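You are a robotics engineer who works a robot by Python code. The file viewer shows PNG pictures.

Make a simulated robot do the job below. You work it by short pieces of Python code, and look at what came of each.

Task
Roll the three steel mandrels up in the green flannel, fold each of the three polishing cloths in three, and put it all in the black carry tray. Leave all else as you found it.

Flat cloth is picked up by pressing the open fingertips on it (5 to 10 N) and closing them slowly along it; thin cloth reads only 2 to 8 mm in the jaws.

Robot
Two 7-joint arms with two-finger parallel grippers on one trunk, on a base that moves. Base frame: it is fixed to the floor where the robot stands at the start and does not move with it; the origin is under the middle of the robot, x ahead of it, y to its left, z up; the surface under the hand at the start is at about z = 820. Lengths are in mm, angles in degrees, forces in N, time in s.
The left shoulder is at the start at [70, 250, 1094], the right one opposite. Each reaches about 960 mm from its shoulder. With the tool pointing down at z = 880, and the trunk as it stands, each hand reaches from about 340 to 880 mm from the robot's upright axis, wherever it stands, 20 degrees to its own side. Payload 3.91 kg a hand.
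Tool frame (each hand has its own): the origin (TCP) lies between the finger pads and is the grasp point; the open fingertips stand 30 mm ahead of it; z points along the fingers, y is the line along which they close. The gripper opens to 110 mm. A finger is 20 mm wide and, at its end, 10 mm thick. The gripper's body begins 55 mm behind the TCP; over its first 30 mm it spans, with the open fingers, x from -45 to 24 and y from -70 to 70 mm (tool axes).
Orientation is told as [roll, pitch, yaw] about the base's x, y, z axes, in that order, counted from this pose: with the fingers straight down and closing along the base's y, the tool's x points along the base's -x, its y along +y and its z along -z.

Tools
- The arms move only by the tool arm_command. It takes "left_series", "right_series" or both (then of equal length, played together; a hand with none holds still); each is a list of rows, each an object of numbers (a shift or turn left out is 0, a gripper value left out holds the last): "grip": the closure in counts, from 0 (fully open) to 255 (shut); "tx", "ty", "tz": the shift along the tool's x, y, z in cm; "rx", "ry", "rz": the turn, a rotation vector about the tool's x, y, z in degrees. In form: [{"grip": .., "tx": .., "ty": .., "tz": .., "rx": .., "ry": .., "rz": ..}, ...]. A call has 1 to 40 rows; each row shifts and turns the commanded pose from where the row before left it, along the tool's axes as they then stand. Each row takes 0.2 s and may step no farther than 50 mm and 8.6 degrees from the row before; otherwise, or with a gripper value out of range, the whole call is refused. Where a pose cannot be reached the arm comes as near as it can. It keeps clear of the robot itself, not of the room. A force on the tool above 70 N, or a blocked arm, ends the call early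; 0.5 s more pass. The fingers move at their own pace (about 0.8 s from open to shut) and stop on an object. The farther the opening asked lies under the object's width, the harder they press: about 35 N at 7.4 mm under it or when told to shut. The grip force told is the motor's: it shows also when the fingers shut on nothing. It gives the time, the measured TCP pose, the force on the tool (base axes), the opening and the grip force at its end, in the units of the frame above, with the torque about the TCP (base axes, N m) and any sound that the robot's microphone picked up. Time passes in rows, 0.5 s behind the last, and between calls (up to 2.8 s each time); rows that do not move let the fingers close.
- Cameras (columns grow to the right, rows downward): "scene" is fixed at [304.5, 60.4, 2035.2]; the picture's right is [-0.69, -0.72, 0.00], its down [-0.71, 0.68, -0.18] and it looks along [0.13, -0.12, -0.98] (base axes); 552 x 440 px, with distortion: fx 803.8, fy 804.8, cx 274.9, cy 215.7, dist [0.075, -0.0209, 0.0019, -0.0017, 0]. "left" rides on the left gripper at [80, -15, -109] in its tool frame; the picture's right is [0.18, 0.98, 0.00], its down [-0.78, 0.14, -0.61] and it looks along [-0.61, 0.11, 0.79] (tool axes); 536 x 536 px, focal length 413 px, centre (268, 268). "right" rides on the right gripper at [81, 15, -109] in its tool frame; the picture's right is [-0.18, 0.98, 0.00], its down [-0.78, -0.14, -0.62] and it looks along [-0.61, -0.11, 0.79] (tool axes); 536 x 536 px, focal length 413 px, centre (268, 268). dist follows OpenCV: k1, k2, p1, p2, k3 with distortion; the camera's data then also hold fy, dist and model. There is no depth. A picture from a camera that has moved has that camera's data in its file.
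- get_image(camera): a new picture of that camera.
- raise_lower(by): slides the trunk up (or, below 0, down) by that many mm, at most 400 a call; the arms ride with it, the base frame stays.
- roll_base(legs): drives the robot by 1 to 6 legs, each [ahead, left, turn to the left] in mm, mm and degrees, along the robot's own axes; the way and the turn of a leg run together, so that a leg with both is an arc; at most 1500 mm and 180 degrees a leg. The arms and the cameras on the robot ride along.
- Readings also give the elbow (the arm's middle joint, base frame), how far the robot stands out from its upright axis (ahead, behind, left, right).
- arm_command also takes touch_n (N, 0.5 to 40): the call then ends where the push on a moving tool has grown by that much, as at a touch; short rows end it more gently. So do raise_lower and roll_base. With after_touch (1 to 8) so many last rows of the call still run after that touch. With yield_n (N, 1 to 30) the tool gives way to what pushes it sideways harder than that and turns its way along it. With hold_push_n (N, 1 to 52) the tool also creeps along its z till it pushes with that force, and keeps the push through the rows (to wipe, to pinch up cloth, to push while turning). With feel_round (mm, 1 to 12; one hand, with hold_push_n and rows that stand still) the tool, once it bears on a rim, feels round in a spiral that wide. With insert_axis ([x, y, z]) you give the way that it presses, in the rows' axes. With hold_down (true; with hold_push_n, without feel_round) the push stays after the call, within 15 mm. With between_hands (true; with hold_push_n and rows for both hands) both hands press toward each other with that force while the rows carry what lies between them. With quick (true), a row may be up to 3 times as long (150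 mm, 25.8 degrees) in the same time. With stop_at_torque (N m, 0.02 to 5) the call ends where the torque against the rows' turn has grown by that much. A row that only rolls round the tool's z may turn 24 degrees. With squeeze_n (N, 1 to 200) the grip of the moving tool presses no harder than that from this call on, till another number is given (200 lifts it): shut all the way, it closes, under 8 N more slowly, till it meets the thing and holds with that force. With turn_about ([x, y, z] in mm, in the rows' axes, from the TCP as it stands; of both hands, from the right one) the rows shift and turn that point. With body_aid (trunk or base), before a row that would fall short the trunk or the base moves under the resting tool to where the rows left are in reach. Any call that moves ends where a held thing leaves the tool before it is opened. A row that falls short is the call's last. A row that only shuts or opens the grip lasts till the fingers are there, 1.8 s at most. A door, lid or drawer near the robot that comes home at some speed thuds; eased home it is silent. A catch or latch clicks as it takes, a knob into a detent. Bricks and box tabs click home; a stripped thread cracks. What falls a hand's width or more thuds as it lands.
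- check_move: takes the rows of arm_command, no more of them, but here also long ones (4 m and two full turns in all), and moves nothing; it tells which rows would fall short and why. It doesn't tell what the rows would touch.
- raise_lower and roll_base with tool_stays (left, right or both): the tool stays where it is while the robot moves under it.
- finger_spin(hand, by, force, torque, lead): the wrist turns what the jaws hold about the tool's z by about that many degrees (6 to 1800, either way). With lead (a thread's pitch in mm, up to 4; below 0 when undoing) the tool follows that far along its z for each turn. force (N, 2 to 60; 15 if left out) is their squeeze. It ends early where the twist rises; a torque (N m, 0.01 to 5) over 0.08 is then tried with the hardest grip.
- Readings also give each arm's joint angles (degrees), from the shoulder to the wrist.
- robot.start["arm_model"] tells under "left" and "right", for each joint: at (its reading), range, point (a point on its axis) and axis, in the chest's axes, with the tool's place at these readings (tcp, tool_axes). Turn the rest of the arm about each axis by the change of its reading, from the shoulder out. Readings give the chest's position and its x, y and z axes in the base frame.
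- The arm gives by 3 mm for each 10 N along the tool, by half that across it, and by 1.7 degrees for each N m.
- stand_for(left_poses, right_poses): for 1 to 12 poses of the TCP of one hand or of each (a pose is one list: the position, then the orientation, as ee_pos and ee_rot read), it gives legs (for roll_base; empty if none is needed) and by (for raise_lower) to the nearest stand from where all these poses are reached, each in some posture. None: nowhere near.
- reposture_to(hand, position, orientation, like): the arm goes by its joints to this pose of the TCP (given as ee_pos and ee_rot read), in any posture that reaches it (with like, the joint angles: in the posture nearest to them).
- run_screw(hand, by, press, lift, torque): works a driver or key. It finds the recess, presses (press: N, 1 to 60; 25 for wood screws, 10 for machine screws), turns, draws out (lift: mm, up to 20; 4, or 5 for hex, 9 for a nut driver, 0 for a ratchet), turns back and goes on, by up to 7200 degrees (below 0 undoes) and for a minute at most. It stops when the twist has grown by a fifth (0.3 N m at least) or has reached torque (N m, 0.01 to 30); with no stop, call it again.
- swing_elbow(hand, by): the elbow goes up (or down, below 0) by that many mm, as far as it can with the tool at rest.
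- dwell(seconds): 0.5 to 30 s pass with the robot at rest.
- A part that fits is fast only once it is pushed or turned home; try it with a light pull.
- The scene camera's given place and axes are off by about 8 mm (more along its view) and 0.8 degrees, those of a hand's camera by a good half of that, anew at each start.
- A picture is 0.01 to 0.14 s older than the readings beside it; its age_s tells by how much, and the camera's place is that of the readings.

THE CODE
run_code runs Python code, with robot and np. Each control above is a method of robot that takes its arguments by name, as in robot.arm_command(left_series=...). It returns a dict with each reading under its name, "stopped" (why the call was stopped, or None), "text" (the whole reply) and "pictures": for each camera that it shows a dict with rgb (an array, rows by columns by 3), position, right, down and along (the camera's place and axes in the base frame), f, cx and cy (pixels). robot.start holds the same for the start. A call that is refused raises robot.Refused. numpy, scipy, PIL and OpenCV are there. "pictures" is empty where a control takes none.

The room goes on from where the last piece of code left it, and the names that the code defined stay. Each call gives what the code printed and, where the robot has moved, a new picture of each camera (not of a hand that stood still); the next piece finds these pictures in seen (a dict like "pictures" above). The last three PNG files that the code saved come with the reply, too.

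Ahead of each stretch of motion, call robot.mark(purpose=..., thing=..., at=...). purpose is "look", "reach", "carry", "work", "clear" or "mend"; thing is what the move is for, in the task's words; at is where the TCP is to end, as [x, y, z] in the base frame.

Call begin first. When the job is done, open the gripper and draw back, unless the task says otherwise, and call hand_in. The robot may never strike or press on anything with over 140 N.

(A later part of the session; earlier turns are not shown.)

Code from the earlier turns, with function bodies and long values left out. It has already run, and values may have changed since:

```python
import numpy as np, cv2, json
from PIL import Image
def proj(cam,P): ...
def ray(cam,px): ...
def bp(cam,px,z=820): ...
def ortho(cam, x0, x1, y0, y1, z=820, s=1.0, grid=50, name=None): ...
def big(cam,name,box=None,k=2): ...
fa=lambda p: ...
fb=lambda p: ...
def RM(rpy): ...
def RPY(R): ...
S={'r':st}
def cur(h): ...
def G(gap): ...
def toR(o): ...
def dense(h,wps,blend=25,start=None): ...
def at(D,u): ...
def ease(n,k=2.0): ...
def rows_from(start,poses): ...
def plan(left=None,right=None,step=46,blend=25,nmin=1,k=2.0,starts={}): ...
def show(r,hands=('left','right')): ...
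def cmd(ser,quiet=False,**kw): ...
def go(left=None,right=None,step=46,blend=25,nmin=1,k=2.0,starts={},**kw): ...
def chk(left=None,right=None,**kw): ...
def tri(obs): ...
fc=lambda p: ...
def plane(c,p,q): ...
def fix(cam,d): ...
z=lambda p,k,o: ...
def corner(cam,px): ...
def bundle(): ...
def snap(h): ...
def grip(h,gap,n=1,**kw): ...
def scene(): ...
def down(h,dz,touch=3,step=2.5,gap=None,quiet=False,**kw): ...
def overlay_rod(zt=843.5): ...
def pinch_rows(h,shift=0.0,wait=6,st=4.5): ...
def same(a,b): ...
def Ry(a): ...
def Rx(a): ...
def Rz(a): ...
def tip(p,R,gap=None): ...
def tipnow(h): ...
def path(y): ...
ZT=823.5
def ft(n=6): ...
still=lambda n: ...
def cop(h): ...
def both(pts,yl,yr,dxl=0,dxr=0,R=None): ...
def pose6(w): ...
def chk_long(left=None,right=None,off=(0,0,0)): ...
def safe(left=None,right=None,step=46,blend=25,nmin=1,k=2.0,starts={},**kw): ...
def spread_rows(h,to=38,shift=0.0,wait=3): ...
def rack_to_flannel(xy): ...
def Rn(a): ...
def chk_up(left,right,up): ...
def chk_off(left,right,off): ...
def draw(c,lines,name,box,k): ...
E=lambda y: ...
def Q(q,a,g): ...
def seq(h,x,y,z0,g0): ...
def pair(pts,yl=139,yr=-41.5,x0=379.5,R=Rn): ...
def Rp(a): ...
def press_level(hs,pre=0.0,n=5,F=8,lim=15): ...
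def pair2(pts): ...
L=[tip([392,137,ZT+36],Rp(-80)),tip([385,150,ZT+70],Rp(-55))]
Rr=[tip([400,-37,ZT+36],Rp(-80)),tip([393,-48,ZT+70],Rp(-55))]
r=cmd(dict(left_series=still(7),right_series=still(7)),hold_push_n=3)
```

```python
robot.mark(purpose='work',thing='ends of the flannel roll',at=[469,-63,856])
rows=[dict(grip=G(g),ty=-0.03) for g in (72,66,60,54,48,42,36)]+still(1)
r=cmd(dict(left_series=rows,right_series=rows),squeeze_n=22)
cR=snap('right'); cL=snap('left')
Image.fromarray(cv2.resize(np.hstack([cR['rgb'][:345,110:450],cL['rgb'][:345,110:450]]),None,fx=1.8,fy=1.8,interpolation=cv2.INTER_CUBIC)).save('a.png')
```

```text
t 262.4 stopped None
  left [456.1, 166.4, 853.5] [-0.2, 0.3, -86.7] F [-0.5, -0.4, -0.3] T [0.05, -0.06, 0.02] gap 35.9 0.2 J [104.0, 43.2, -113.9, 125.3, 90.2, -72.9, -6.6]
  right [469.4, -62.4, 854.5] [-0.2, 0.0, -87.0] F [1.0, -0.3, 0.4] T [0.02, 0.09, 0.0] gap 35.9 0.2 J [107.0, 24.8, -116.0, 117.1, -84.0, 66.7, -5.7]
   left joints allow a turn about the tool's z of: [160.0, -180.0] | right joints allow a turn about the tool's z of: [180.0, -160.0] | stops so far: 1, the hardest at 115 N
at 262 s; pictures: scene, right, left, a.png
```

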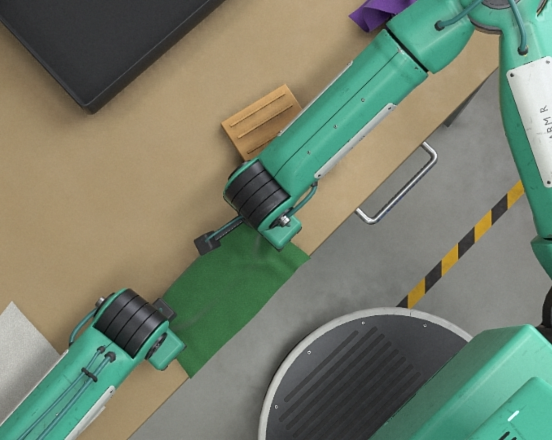

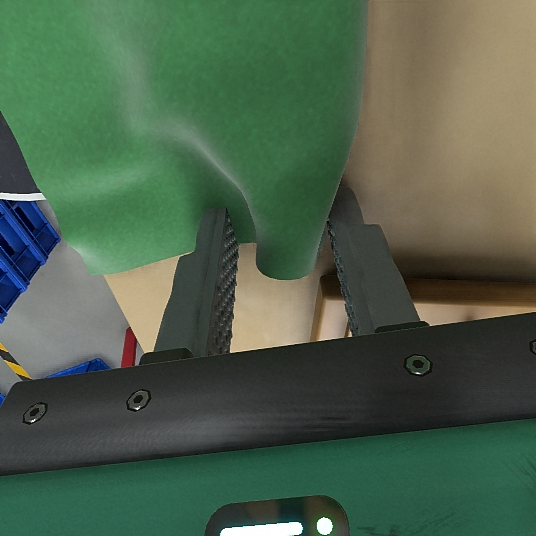

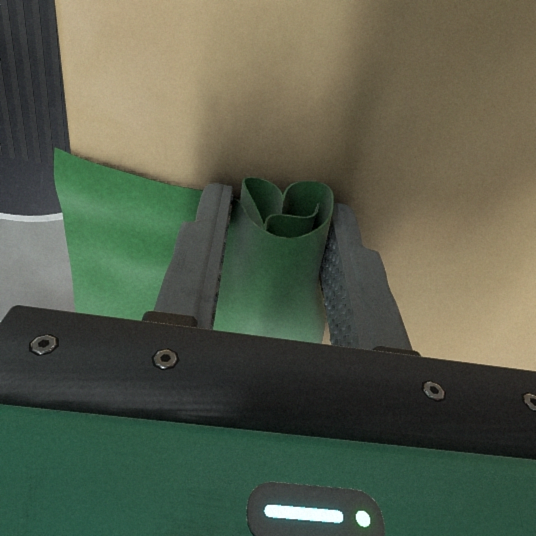

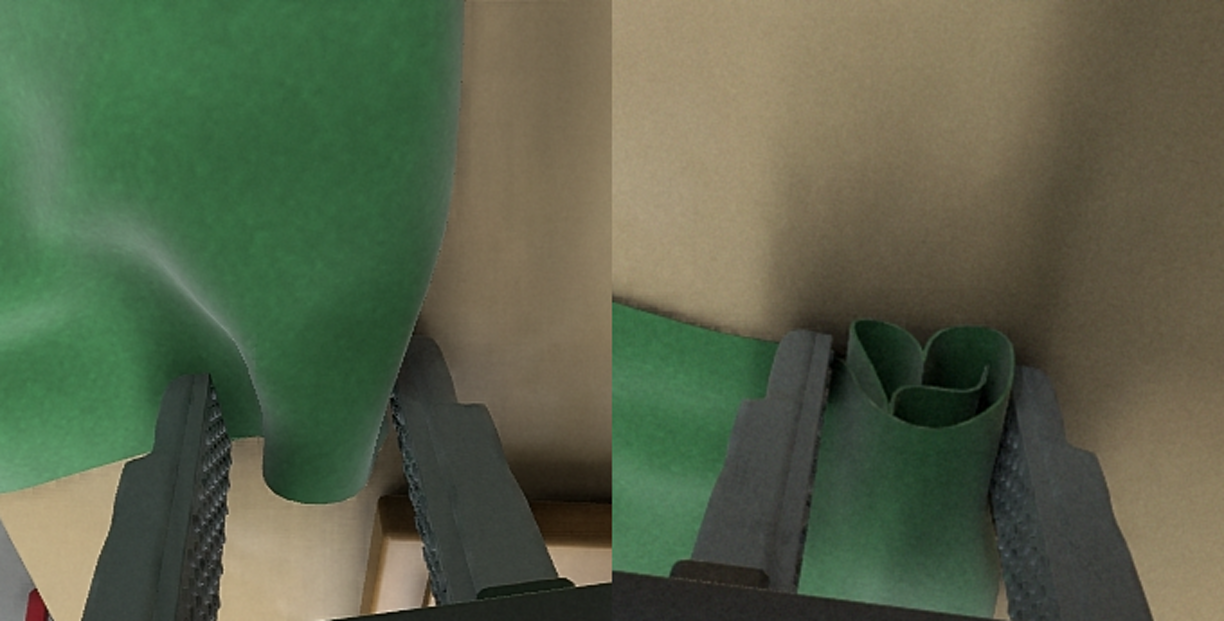

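```python
rows=[dict(grip=G(g)) for g in (30,24,18,13)]+[dict(grip=255)]+still(2)
r=cmd(dict(left_series=rows,right_series=rows),squeeze_n=22)
cR=snap('right'); cL=snap('left')
Image.fromarray(cv2.resize(np.hstack([cR['rgb'][:345,110:450],cL['rgb'][:345,110:450]]),None,fx=1.8,fy=1.8,interpolation=cv2.INTER_CUBIC)).save('a.png')
```

```text
t 265.2 stopped None
  left [455.6, 166.1, 853.4] [-0.3, -0.1, -86.9] F [-0.6, -3.6, 0.7] T [-0.05, -0.03, -0.02] gap 4.6 20.7 J [103.8, 43.4, -113.7, 125.4, 90.2, -72.7, -6.9]
  right [469.1, -62.2, 855.4] [-0.2, 0.2, -87.0] F [0.8, 3.5, 1.7] T [0.16, 0.03, -0.02] gap 4.8 20.9 J [107.0, 24.9, -115.8, 117.1, -83.9, 66.7, -5.6]
   left joints allow a turn about the tool's z of: [160.0, -180.0] | right joints allow a turn about the tool's z of: [180.0, -160.0] | stops so far: 1, the hardest at 115 N
at 265 s; pictures: scene, right, left, a.png
```

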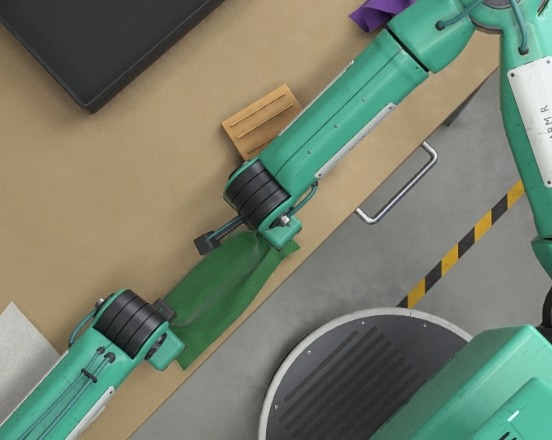

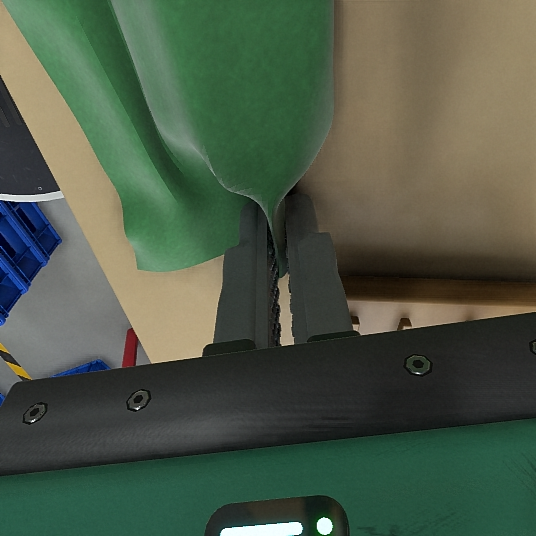

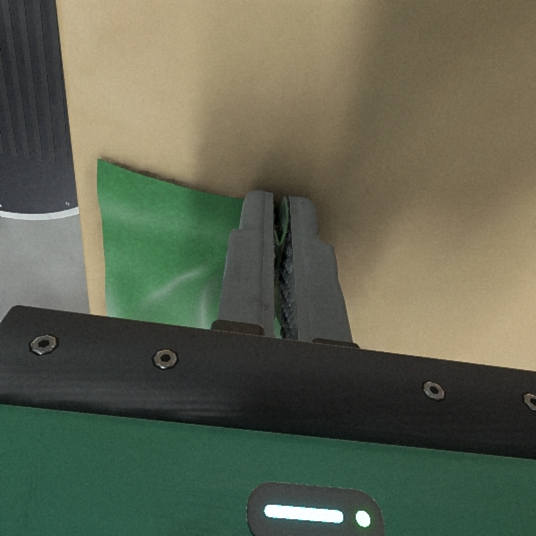

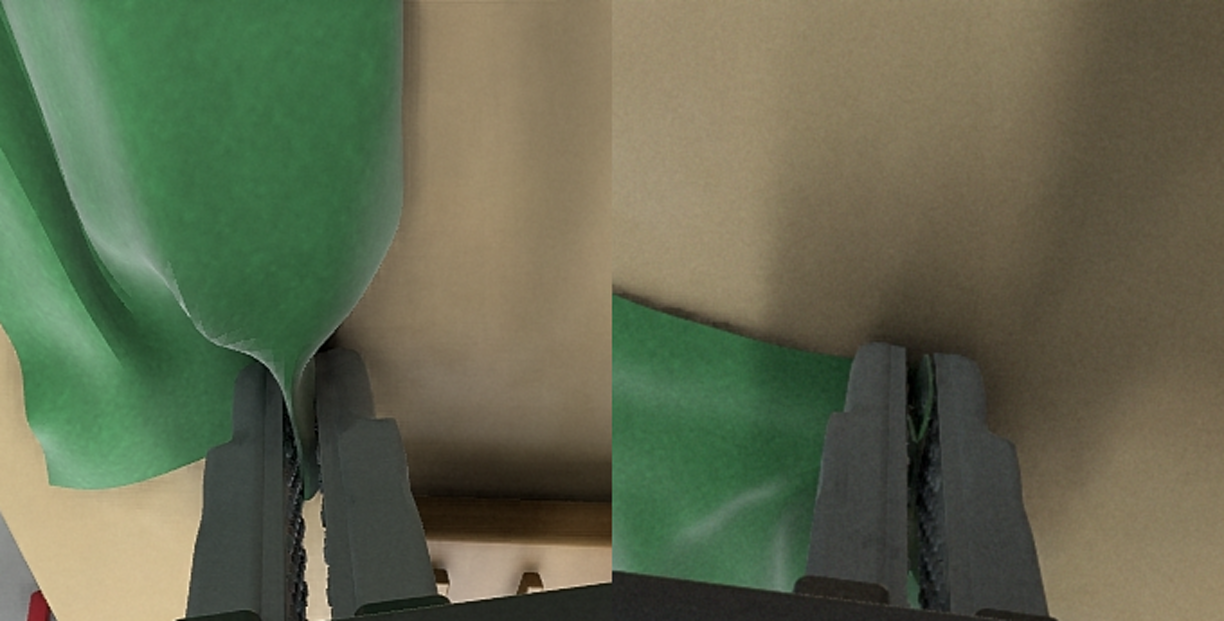

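```python
def ham(pts,tilt=0):
    # (x of the middle, y of the middle, tip height, half spacing, yaw)
    L=[];Rr=[]
    for x,y,h,s,yw in pts:
        d=np.array([-np.sin(np.radians(yw)),np.cos(np.radians(yw))]); R=RM([0,0,-90+yw])
        L.append(tip([*(np.array([x,y])+s*d),ZT+h],R)); Rr.append(tip([*(np.array([x,y])-s*d),ZT+h+1.5],R))
    return dict(left=L,right=Rr)
W=ham([(466,52,8,110.5,3.3),(500,52,14,108.5,2.5),(535,52,16,108.5,1.5)])
robot.mark(purpose='work',thing='flannel roll',at=list(W['right'][-1][0]))
r=safe(**W,step=9,blend=5,k=3)
ortho(scene(),380,660,-110,220,z=835,s=3,grid=20,name='c.png')
```

```text
t 268.1 stopped None
  left [532.4, 160.7, 869.6] [0.2, 0.1, -88.4] F [-1.0, -1.4, -2.5] T [0.07, -0.03, -0.01] gap 4.6 20.2 J [103.7, 39.5, -111.5, 112.4, 94.7, -74.4, -18.0]
  right [537.6, -57.1, 870.6] [-0.3, -0.2, -88.2] F [-0.6, 0.9, -2.3] T [-0.02, 0.05, 0.04] gap 4.8 20.6 J [106.0, 23.3, -113.7, 105.2, -79.7, 70.2, -14.9]
   left joints allow a turn about the tool's z of: [150.0, -190.0] | right joints allow a turn about the tool's z of: [200.0, -150.0] | stops so far: 1, the hardest at 115 N
at 268 s; pictures: scene, right, left, c.png
```

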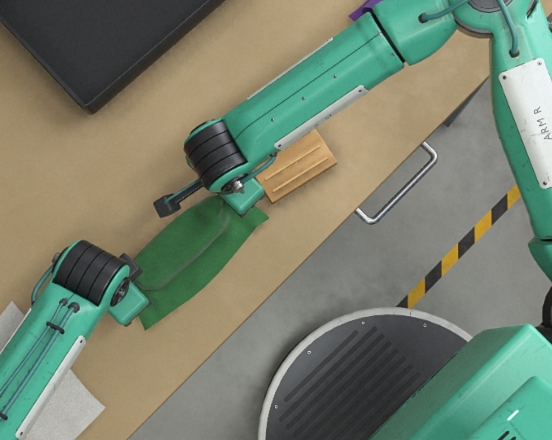

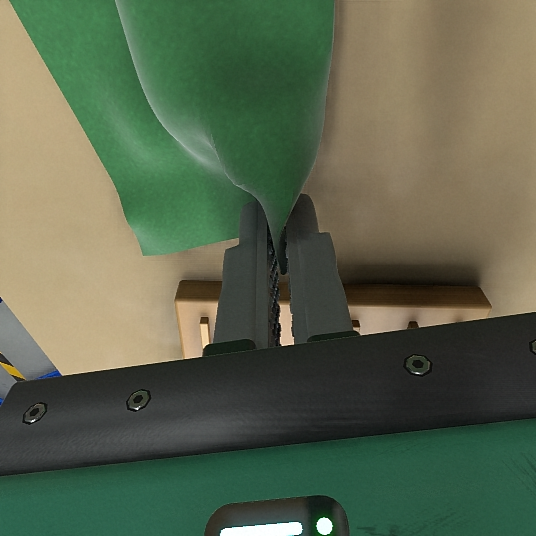

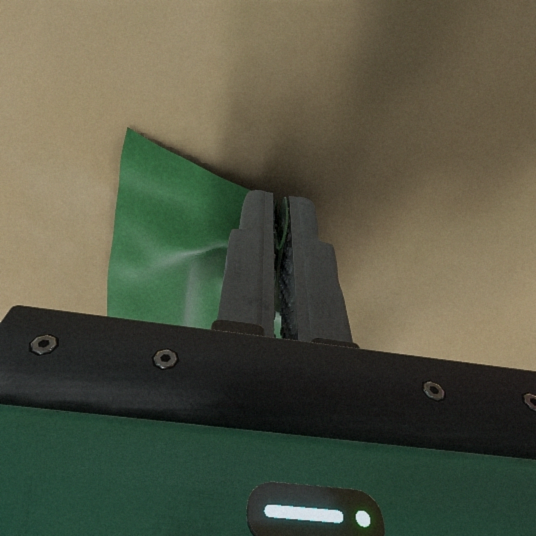

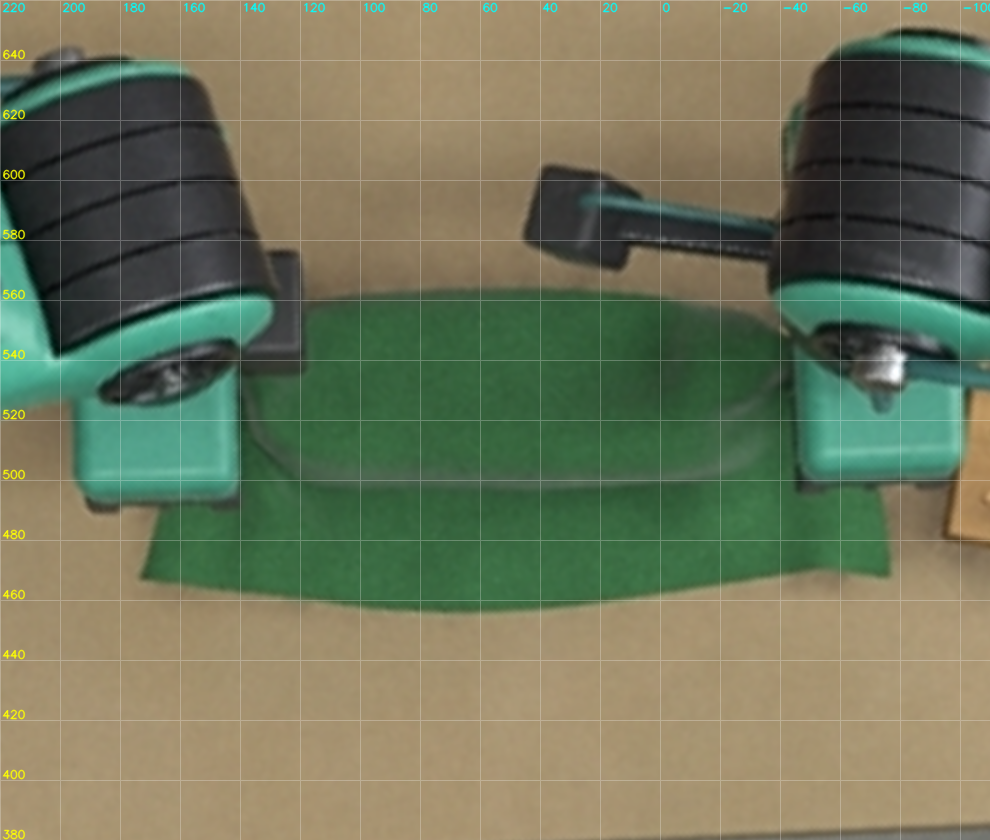

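```python
import time
print(cur('left'), cur('right'))
```

```text
(array([532.4, 160.7, 869.6]), array([[-0.03,  1.  ,  0.  ],
       [ 1.  ,  0.03,  0.  ],
       [ 0.  ,  0.  , -1.  ]])) (array([537.6, -57.1, 870.6]), array([[-0.03,  1.  , -0.01],
       [ 1.  ,  0.03, -0.  ],
       [-0.  , -0.01, -1.  ]]))
at 268 s; pictures: none, as the robot has not moved
```

```python
sc=scene(); big(sc,'/tmp/a.png',k=2)
l=snap('left'); r_=snap('right')
Image.fromarray(np.hstack([l['rgb'],r_['rgb']])).save('/tmp/b.png')
ortho(sc,350,1100,-700,600,z=822,s=0.9,name='/tmp/c.png')
print(S['r']['text'])
```

```text
time: 268.1
left_ee_pos: [532.4, 160.7, 869.6]
left_ee_rot: [0.2, 0.1, -88.4]
left_ft_force: [-1.0, -1.4, -2.5]
left_torque: [0.07, -0.03, -0.01]
left_finger_gap: 4.6
left_finger_force: 20.2
left_joint angles: [103.7, 39.5, -111.5, 112.4, 94.7, -74.4, -18.0]
left_elbow: [388.0, 489.0, 1159.8]
right_ee_pos: [537.6, -57.1, 870.6]
right_ee_rot: [-0.3, -0.2, -88.2]
right_ft_force: [-0.6, 0.9, -2.3]
right_torque: [-0.02, 0.05, 0.04]
right_finger_gap: 4.8
right_finger_force: 20.6
right_joint angles: [106.0, 23.3, -113.7, 105.2, -79.7, 70.2, -14.9]
right_elbow: [436.1, -392.0, 1187.0]
left joints allow a turn about the tool's z of: [150.0, -190.0]
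right joints allow a turn about the tool's z of: [200.0, -150.0]
trunk travel left (down, up): [-526.0, 414.0]
robot x, y, heading: [6.7, 2.4, -0.1]
stands out: [590.0, 290.0, 570.0, 470.0]
chest position: [8.8, 0.6, 1091.0]
chest axes: [[1.0, -0.0018, -0.0043], [0.0018, 1.0, -0.0005], [0.0043, 0.0005, 1.0]]
stops so far: 1, the hardest at 115 N
at 271 s; pictures: a.png, b.png, c.png
```

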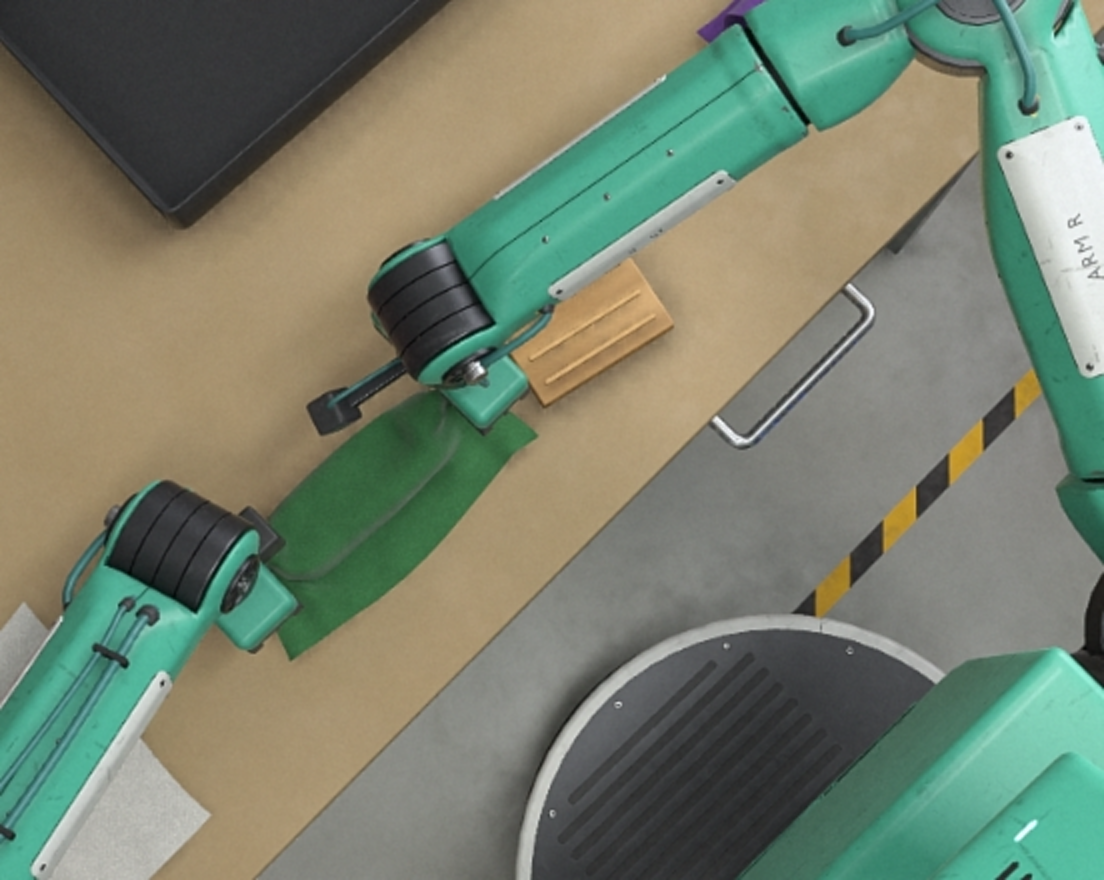

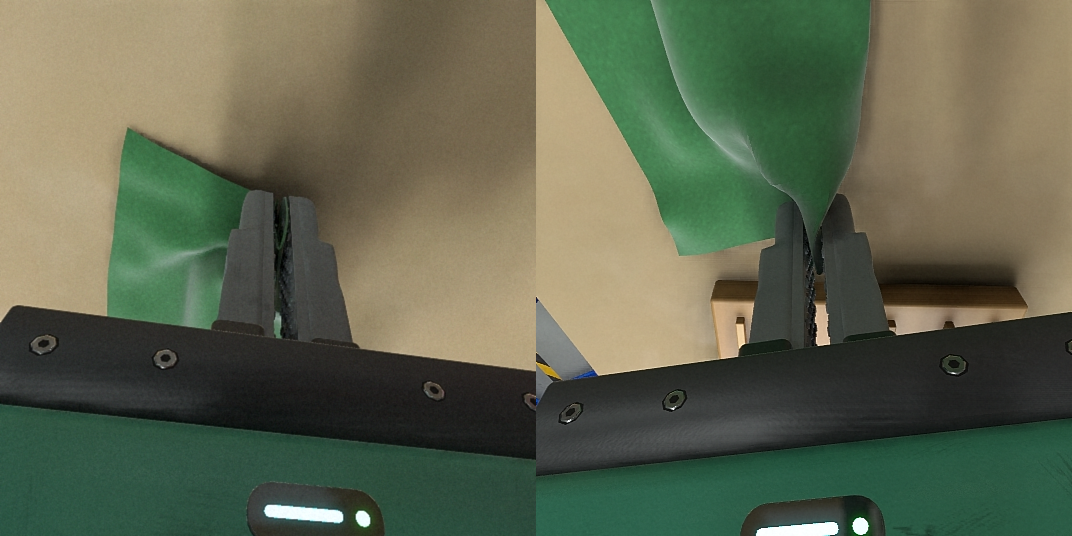

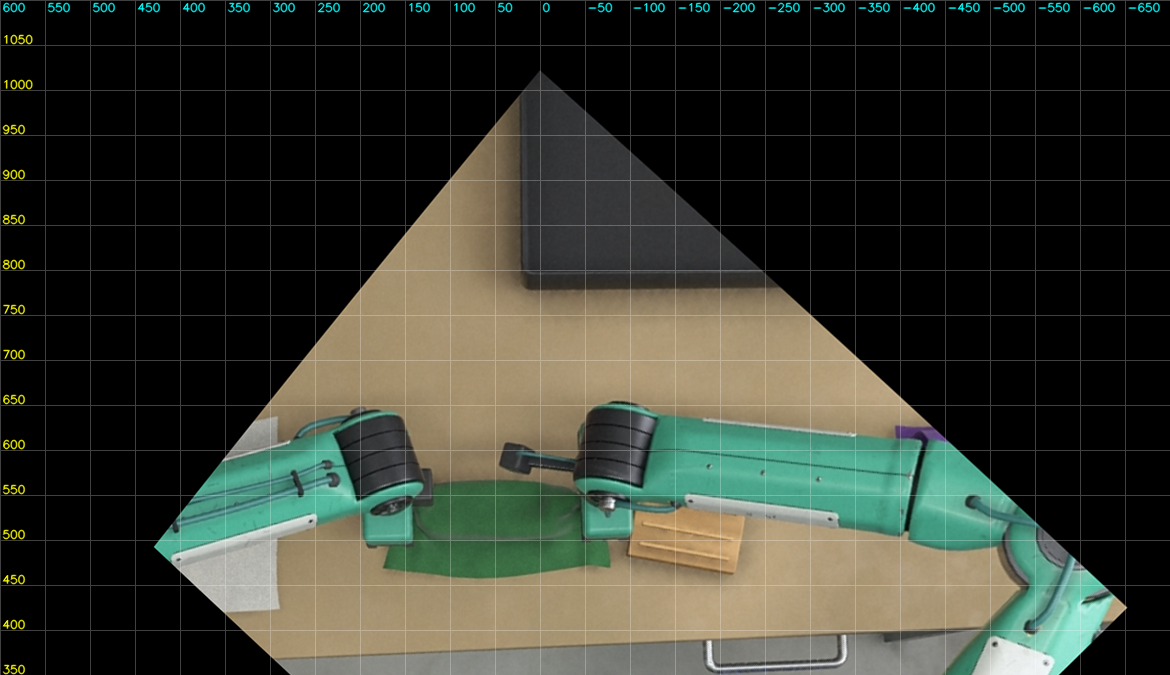

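```python
robot.mark(purpose="work", thing="green flannel roll: lift it so the tail hangs and can be wrapped under", at=[725,150,940])
W=ham([(538,52,45,108.5,1.5),(600,50,84,108,1),(725,45,86,108,0)])
r=safe(**W,step=16,k=3)
l=snap('left'); r_=snap('right'); sc=scene()
Image.fromarray(np.hstack([l['rgb'],r_['rgb']])).save('/tmp/b.png'); big(sc,'/tmp/a.png',k=2)
```

```text
t 274.4 stopped None
  left [725.8, 152.9, 938.9] [-0.2, 0.1, -90.1] F [-0.5, -1.6, -3.9] T [0.09, -0.07, 0.01] gap 4.6 20.4 J [102.2, 23.9, -105.4, 69.9, 104.0, -84.3, -46.2]
  right [725.1, -63.9, 941.1] [0.4, 0.0, -90.0] F [0.2, 1.1, -3.7] T [-0.06, 0.04, 0.02] gap 4.7 20.4 J [104.2, 13.2, -109.4, 65.0, -71.1, 81.2, -42.0]
   left joints allow a turn about the tool's z of: [120.0, -230.0] | right joints allow a turn about the tool's z of: [230.0, -130.0] | stops so far: 1, the hardest at 115 N
at 275 s; pictures: scene, right, left, b.png, a.png
```

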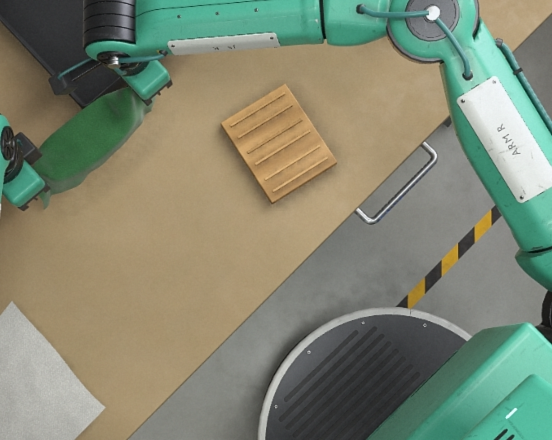

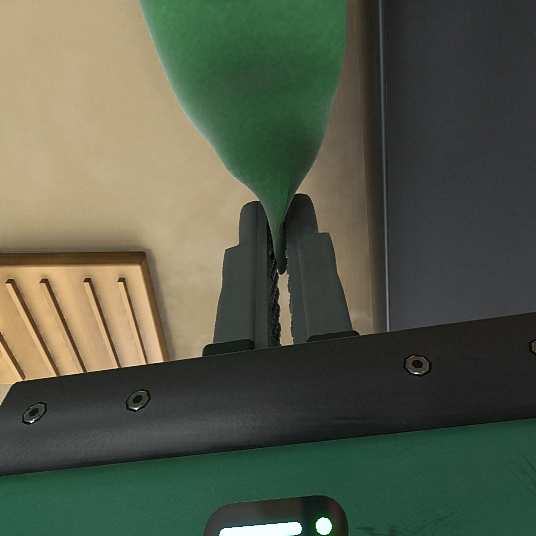

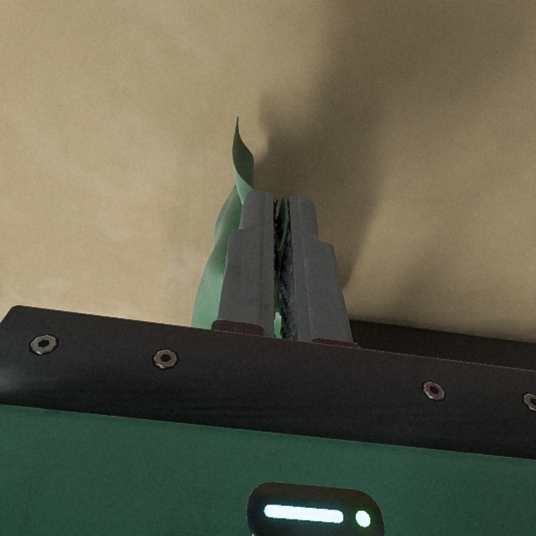

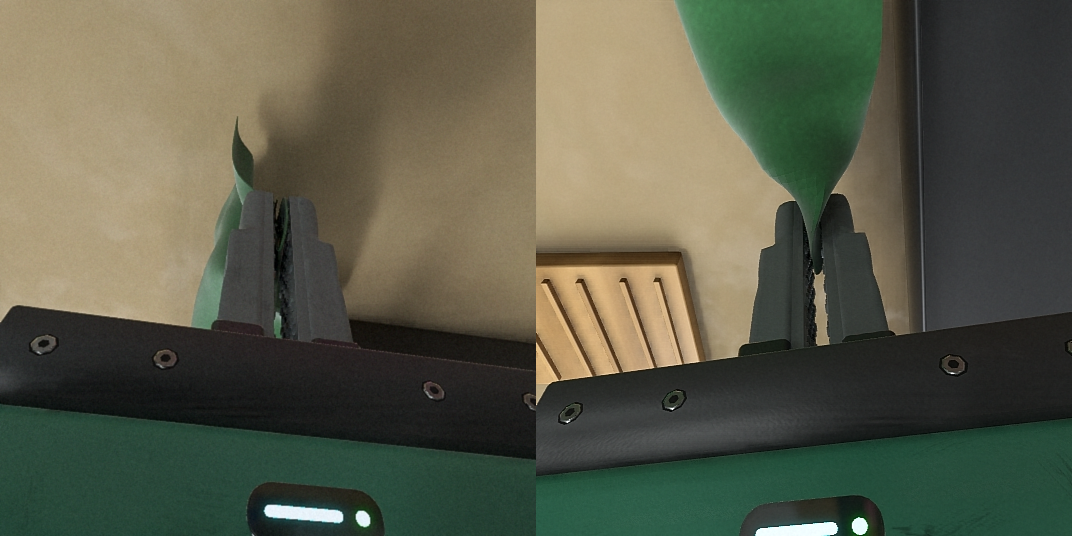

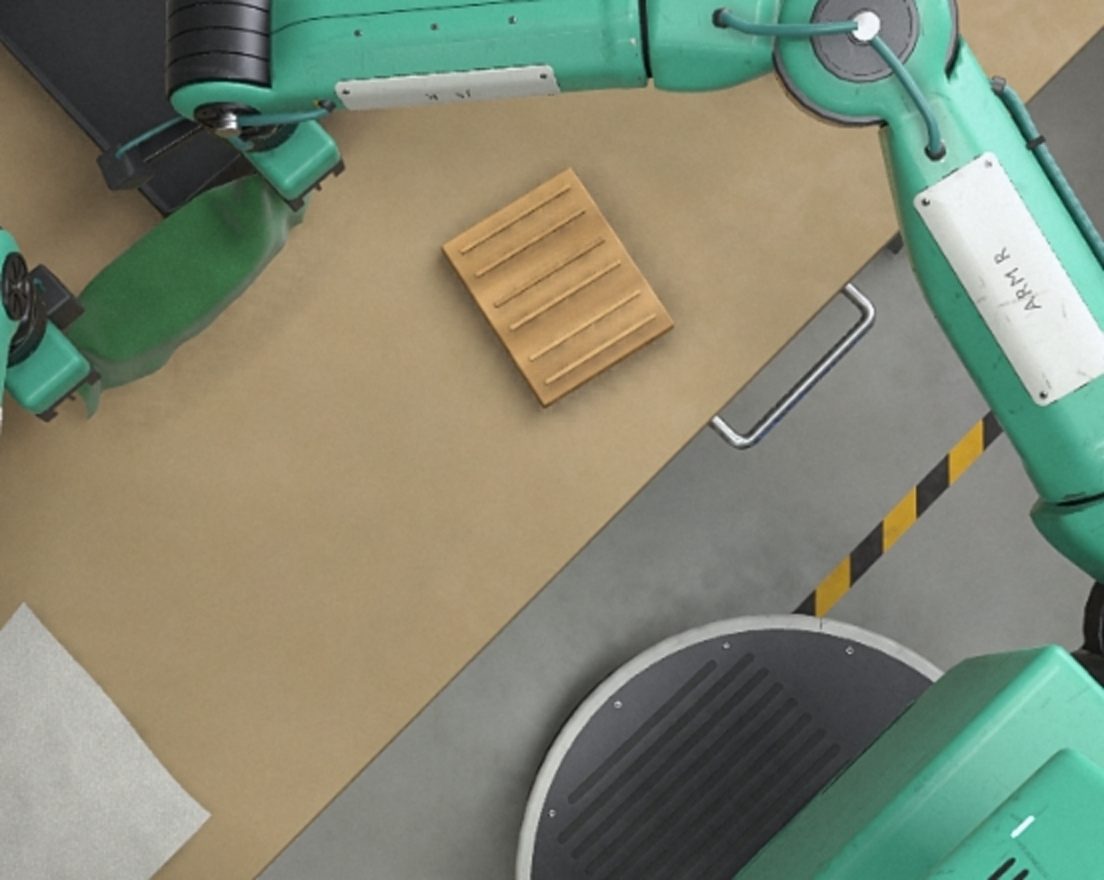

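```python
robot.mark(purpose="work", thing="green flannel roll: lay it down onto its tail to finish the roll", at=[668,153,864])
W=ham([(716,45,68,108,0),(690,45,42,108,0),(672,45,22,108,0),(668,45,10,108,0)])
r=safe(**W,step=10,k=3)
l=snap('left'); r_=snap('right'); sc=scene()
big(sc,'/tmp/a.png',box=(0,50,276,270),k=4)
```

```text
t 277.9 stopped None
  left [667.9, 152.3, 864.6] [0.3, -0.1, -90.1] F [0.0, -0.7, -0.3] T [0.08, -0.08, 0.02] gap 4.6 20.3 J [99.5, 29.3, -109.6, 84.8, 99.5, -75.7, -37.0]
  right [668.5, -63.3, 866.9] [-0.1, 0.2, -90.4] F [1.2, 0.3, 1.2] T [0.02, 0.06, 0.0] gap 4.7 20.1 J [101.0, 17.7, -112.0, 79.2, -75.7, 73.8, -32.3]
   left joints allow a turn about the tool's z of: [130.0, -220.0] | right joints allow a turn about the tool's z of: [220.0, -140.0] | stops so far: 1, the hardest at 115 N
at 278 s; pictures: scene, right, left, a.png
```

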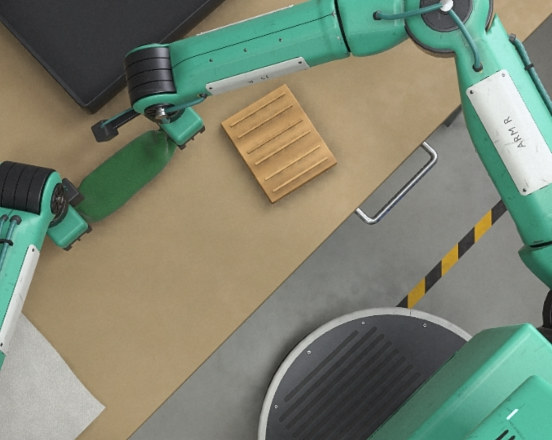

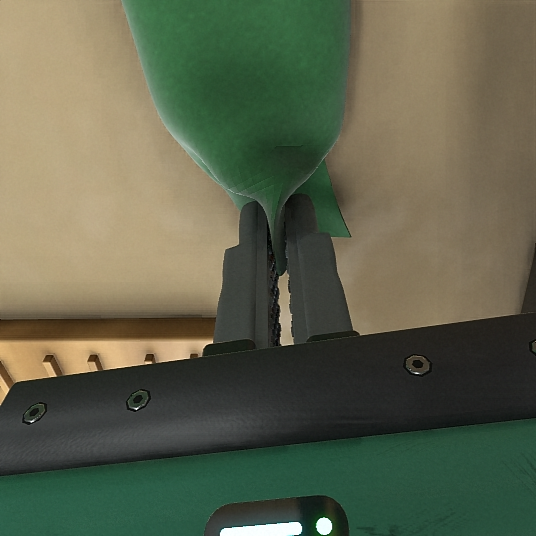

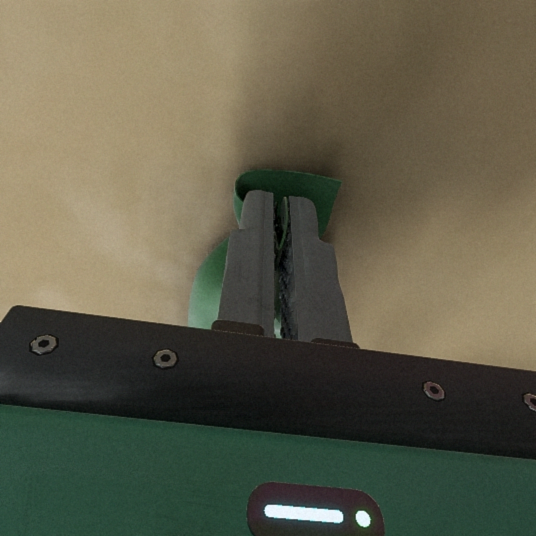

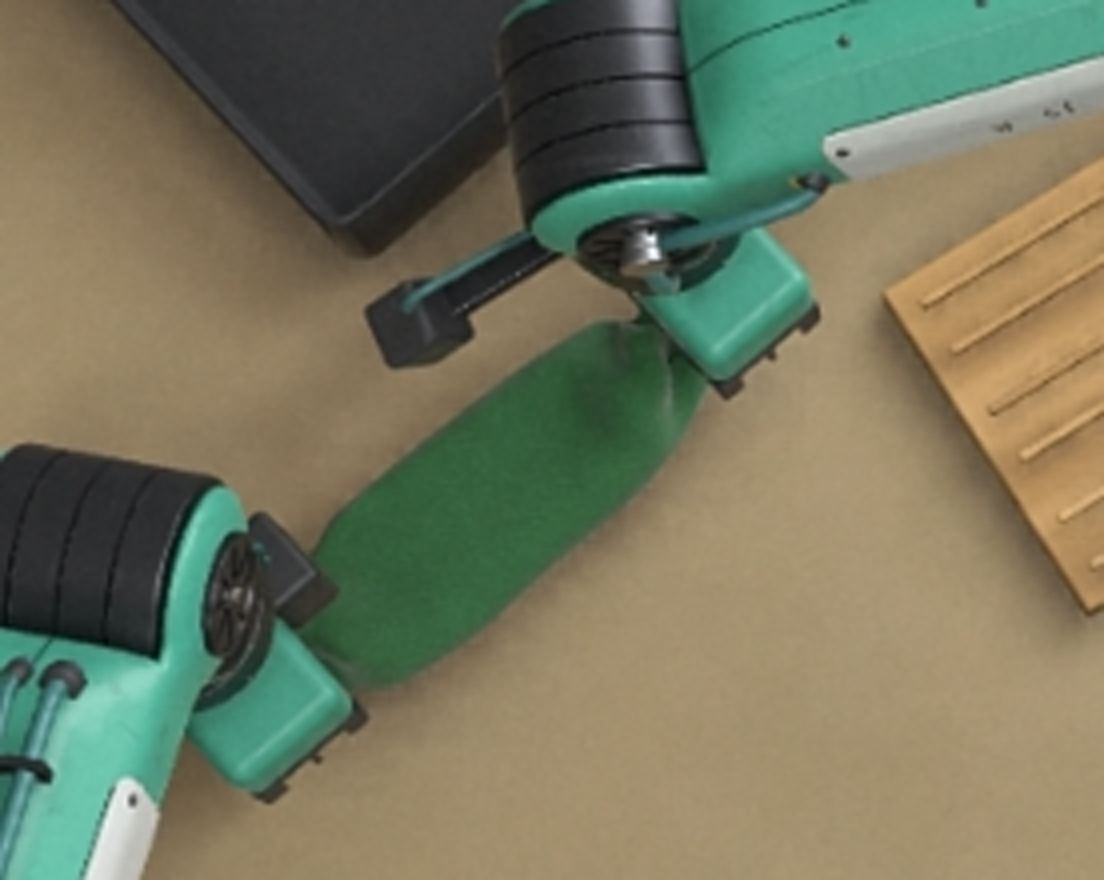

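```python
robot.mark(purpose="clear", thing="green flannel roll", at=[668,165,930])
r=cmd({h+'_series':[dict(grip=G(18)),dict(grip=G(30)),dict(tz=0.0)] for h in ('left','right')},squeeze_n=200,quiet=True)
RB=RM([0,0,-90])
r=safe(left=[tip([668,162,ZT+35],RB,30),tip([665,175,ZT+80],RB,30)],right=[tip([668,-72,ZT+37],RB,30),tip([665,-85,ZT+82],RB,30)],step=25)
robot.mark(purpose="reach", thing="purple polishing cloth", at=[590,-340,1070])
Rv=Rx(-14)@RB if callable(Rx) else None
print(Rv[:,2])
```

```text
t 285.3 stopped None
  left [664.8, 175.6, 932.8] [-0.2, 0.0, -90.1] F [-0.5, -0.4, -0.5] T [0.05, -0.08, -0.01] gap 30.5 0.0 J [105.0, 32.3, -107.7, 85.9, 103.4, -81.6, -39.3]
  right [664.9, -85.1, 935.6] [0.1, -0.2, -89.9] F [0.2, 0.0, 0.0] T [0.01, 0.05, 0.0] gap 30.7 0.1 J [106.9, 20.9, -110.5, 81.6, -72.4, 78.7, -34.1]
   left joints allow a turn about the tool's z of: [130.0, -220.0] | right joints allow a turn about the tool's z of: [220.0, -140.0] | stops so far: 1, the hardest at 115 N
[ 0.   -0.24 -0.97]
at 285 s; pictures: scene, right, left
```

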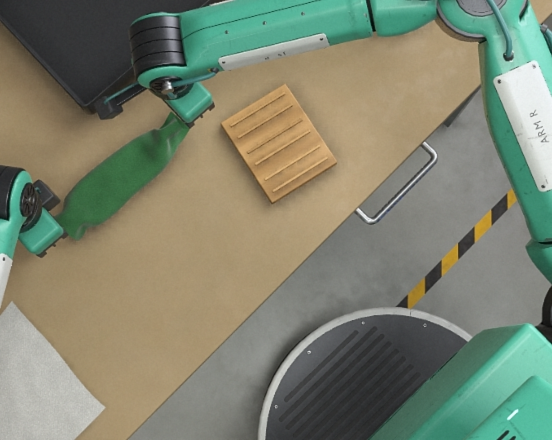

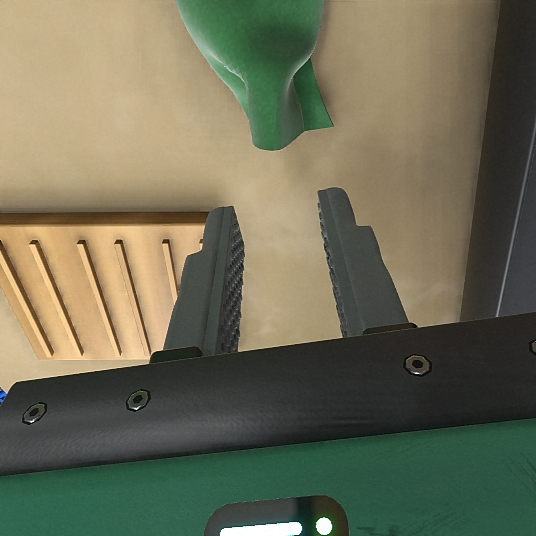

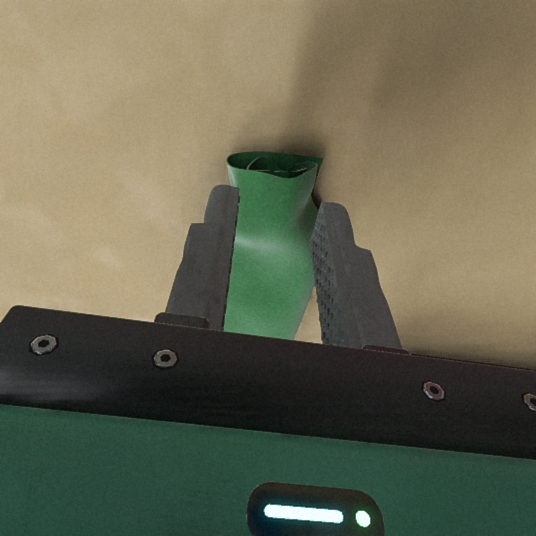

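```python
robot.mark(purpose="reach", thing="purple polishing cloth", at=[590,-370,1050])
r=safe(right=[(np.array([640,-200,1010.]),Rx(-5)@RB,50),(np.array([590,-370,1050.]),Rx(-14)@RB,60)],step=46)
r_=snap('right'); PV1=r_
big(r_,'/tmp/a.png',k=2)
ortho(r_,300,950,-950,-250,z=823,s=1.3,name='/tmp/b.png');
```

```text
t 288.2 stopped None
  right [589.1, -370.3, 1048.9] [0.0, -13.6, -90.2] F [0.0, 0.3, -0.2] T [-0.04, 0.01, 0.0] gap 58.7 0.1 J [125.8, 51.5, -117.5, 98.0, -79.1, 97.6, -49.5]
   right joints allow a turn about the tool's z of: [220.0, -120.0] | stops so far: 1, the hardest at 115 N
at 288 s; pictures: scene, right, a.png, b.png
```

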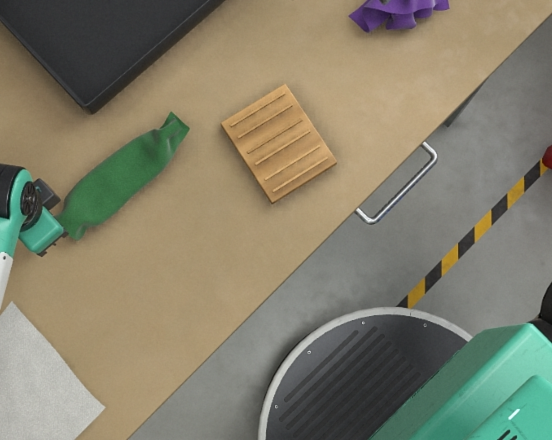

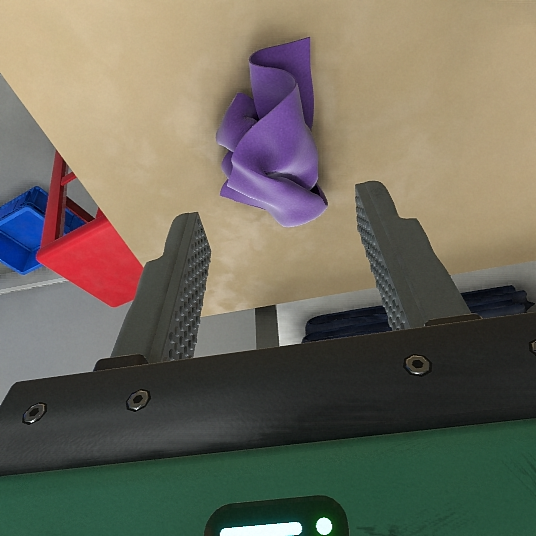

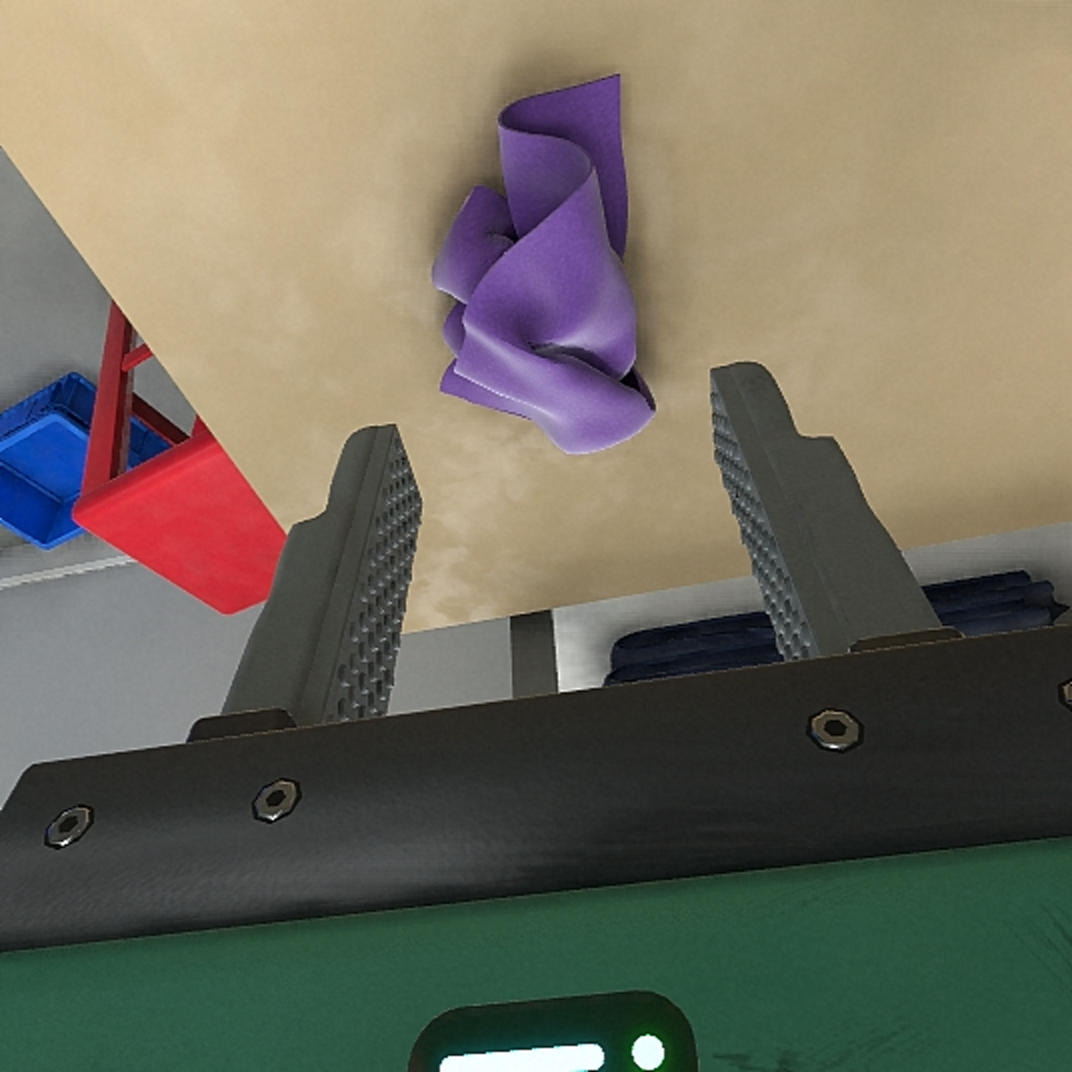

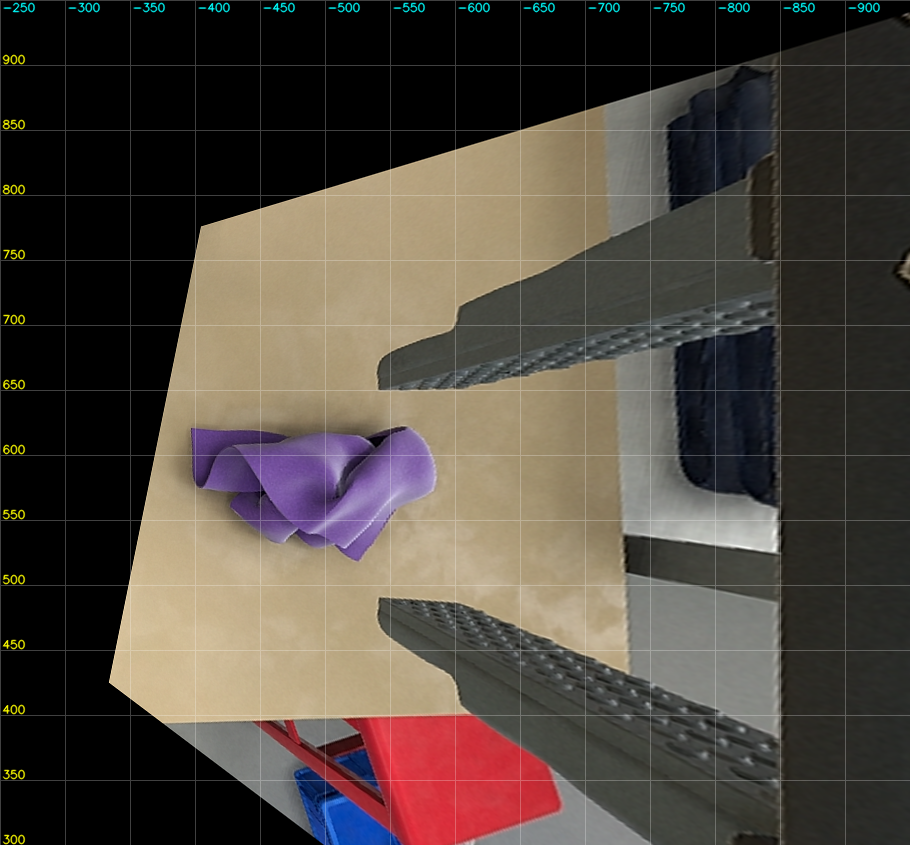

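```python
def avg(h,n=6):
    cs=[snap(h) for _ in range(n)]; c=dict(cs[0]); c['rgb']=np.mean([x['rgb'].astype(float) for x in cs],0).round().astype(np.uint8); return c
PV1=avg('right'); 
def enh(im,g=0.8): return (255*(im/255.)**g).astype(np.uint8)
im=PV1['rgb'][25:240,195:345]
Image.fromarray(enh(cv2.resize(im,None,fx=5,fy=5,interpolation=cv2.INTER_CUBIC))).save('/tmp/a.png')
sc=avg('scene'); big(sc,'/tmp/b.png',box=(335,0,465,50),k=8)
```

```text
at 288 s; pictures: a.png, b.png
```

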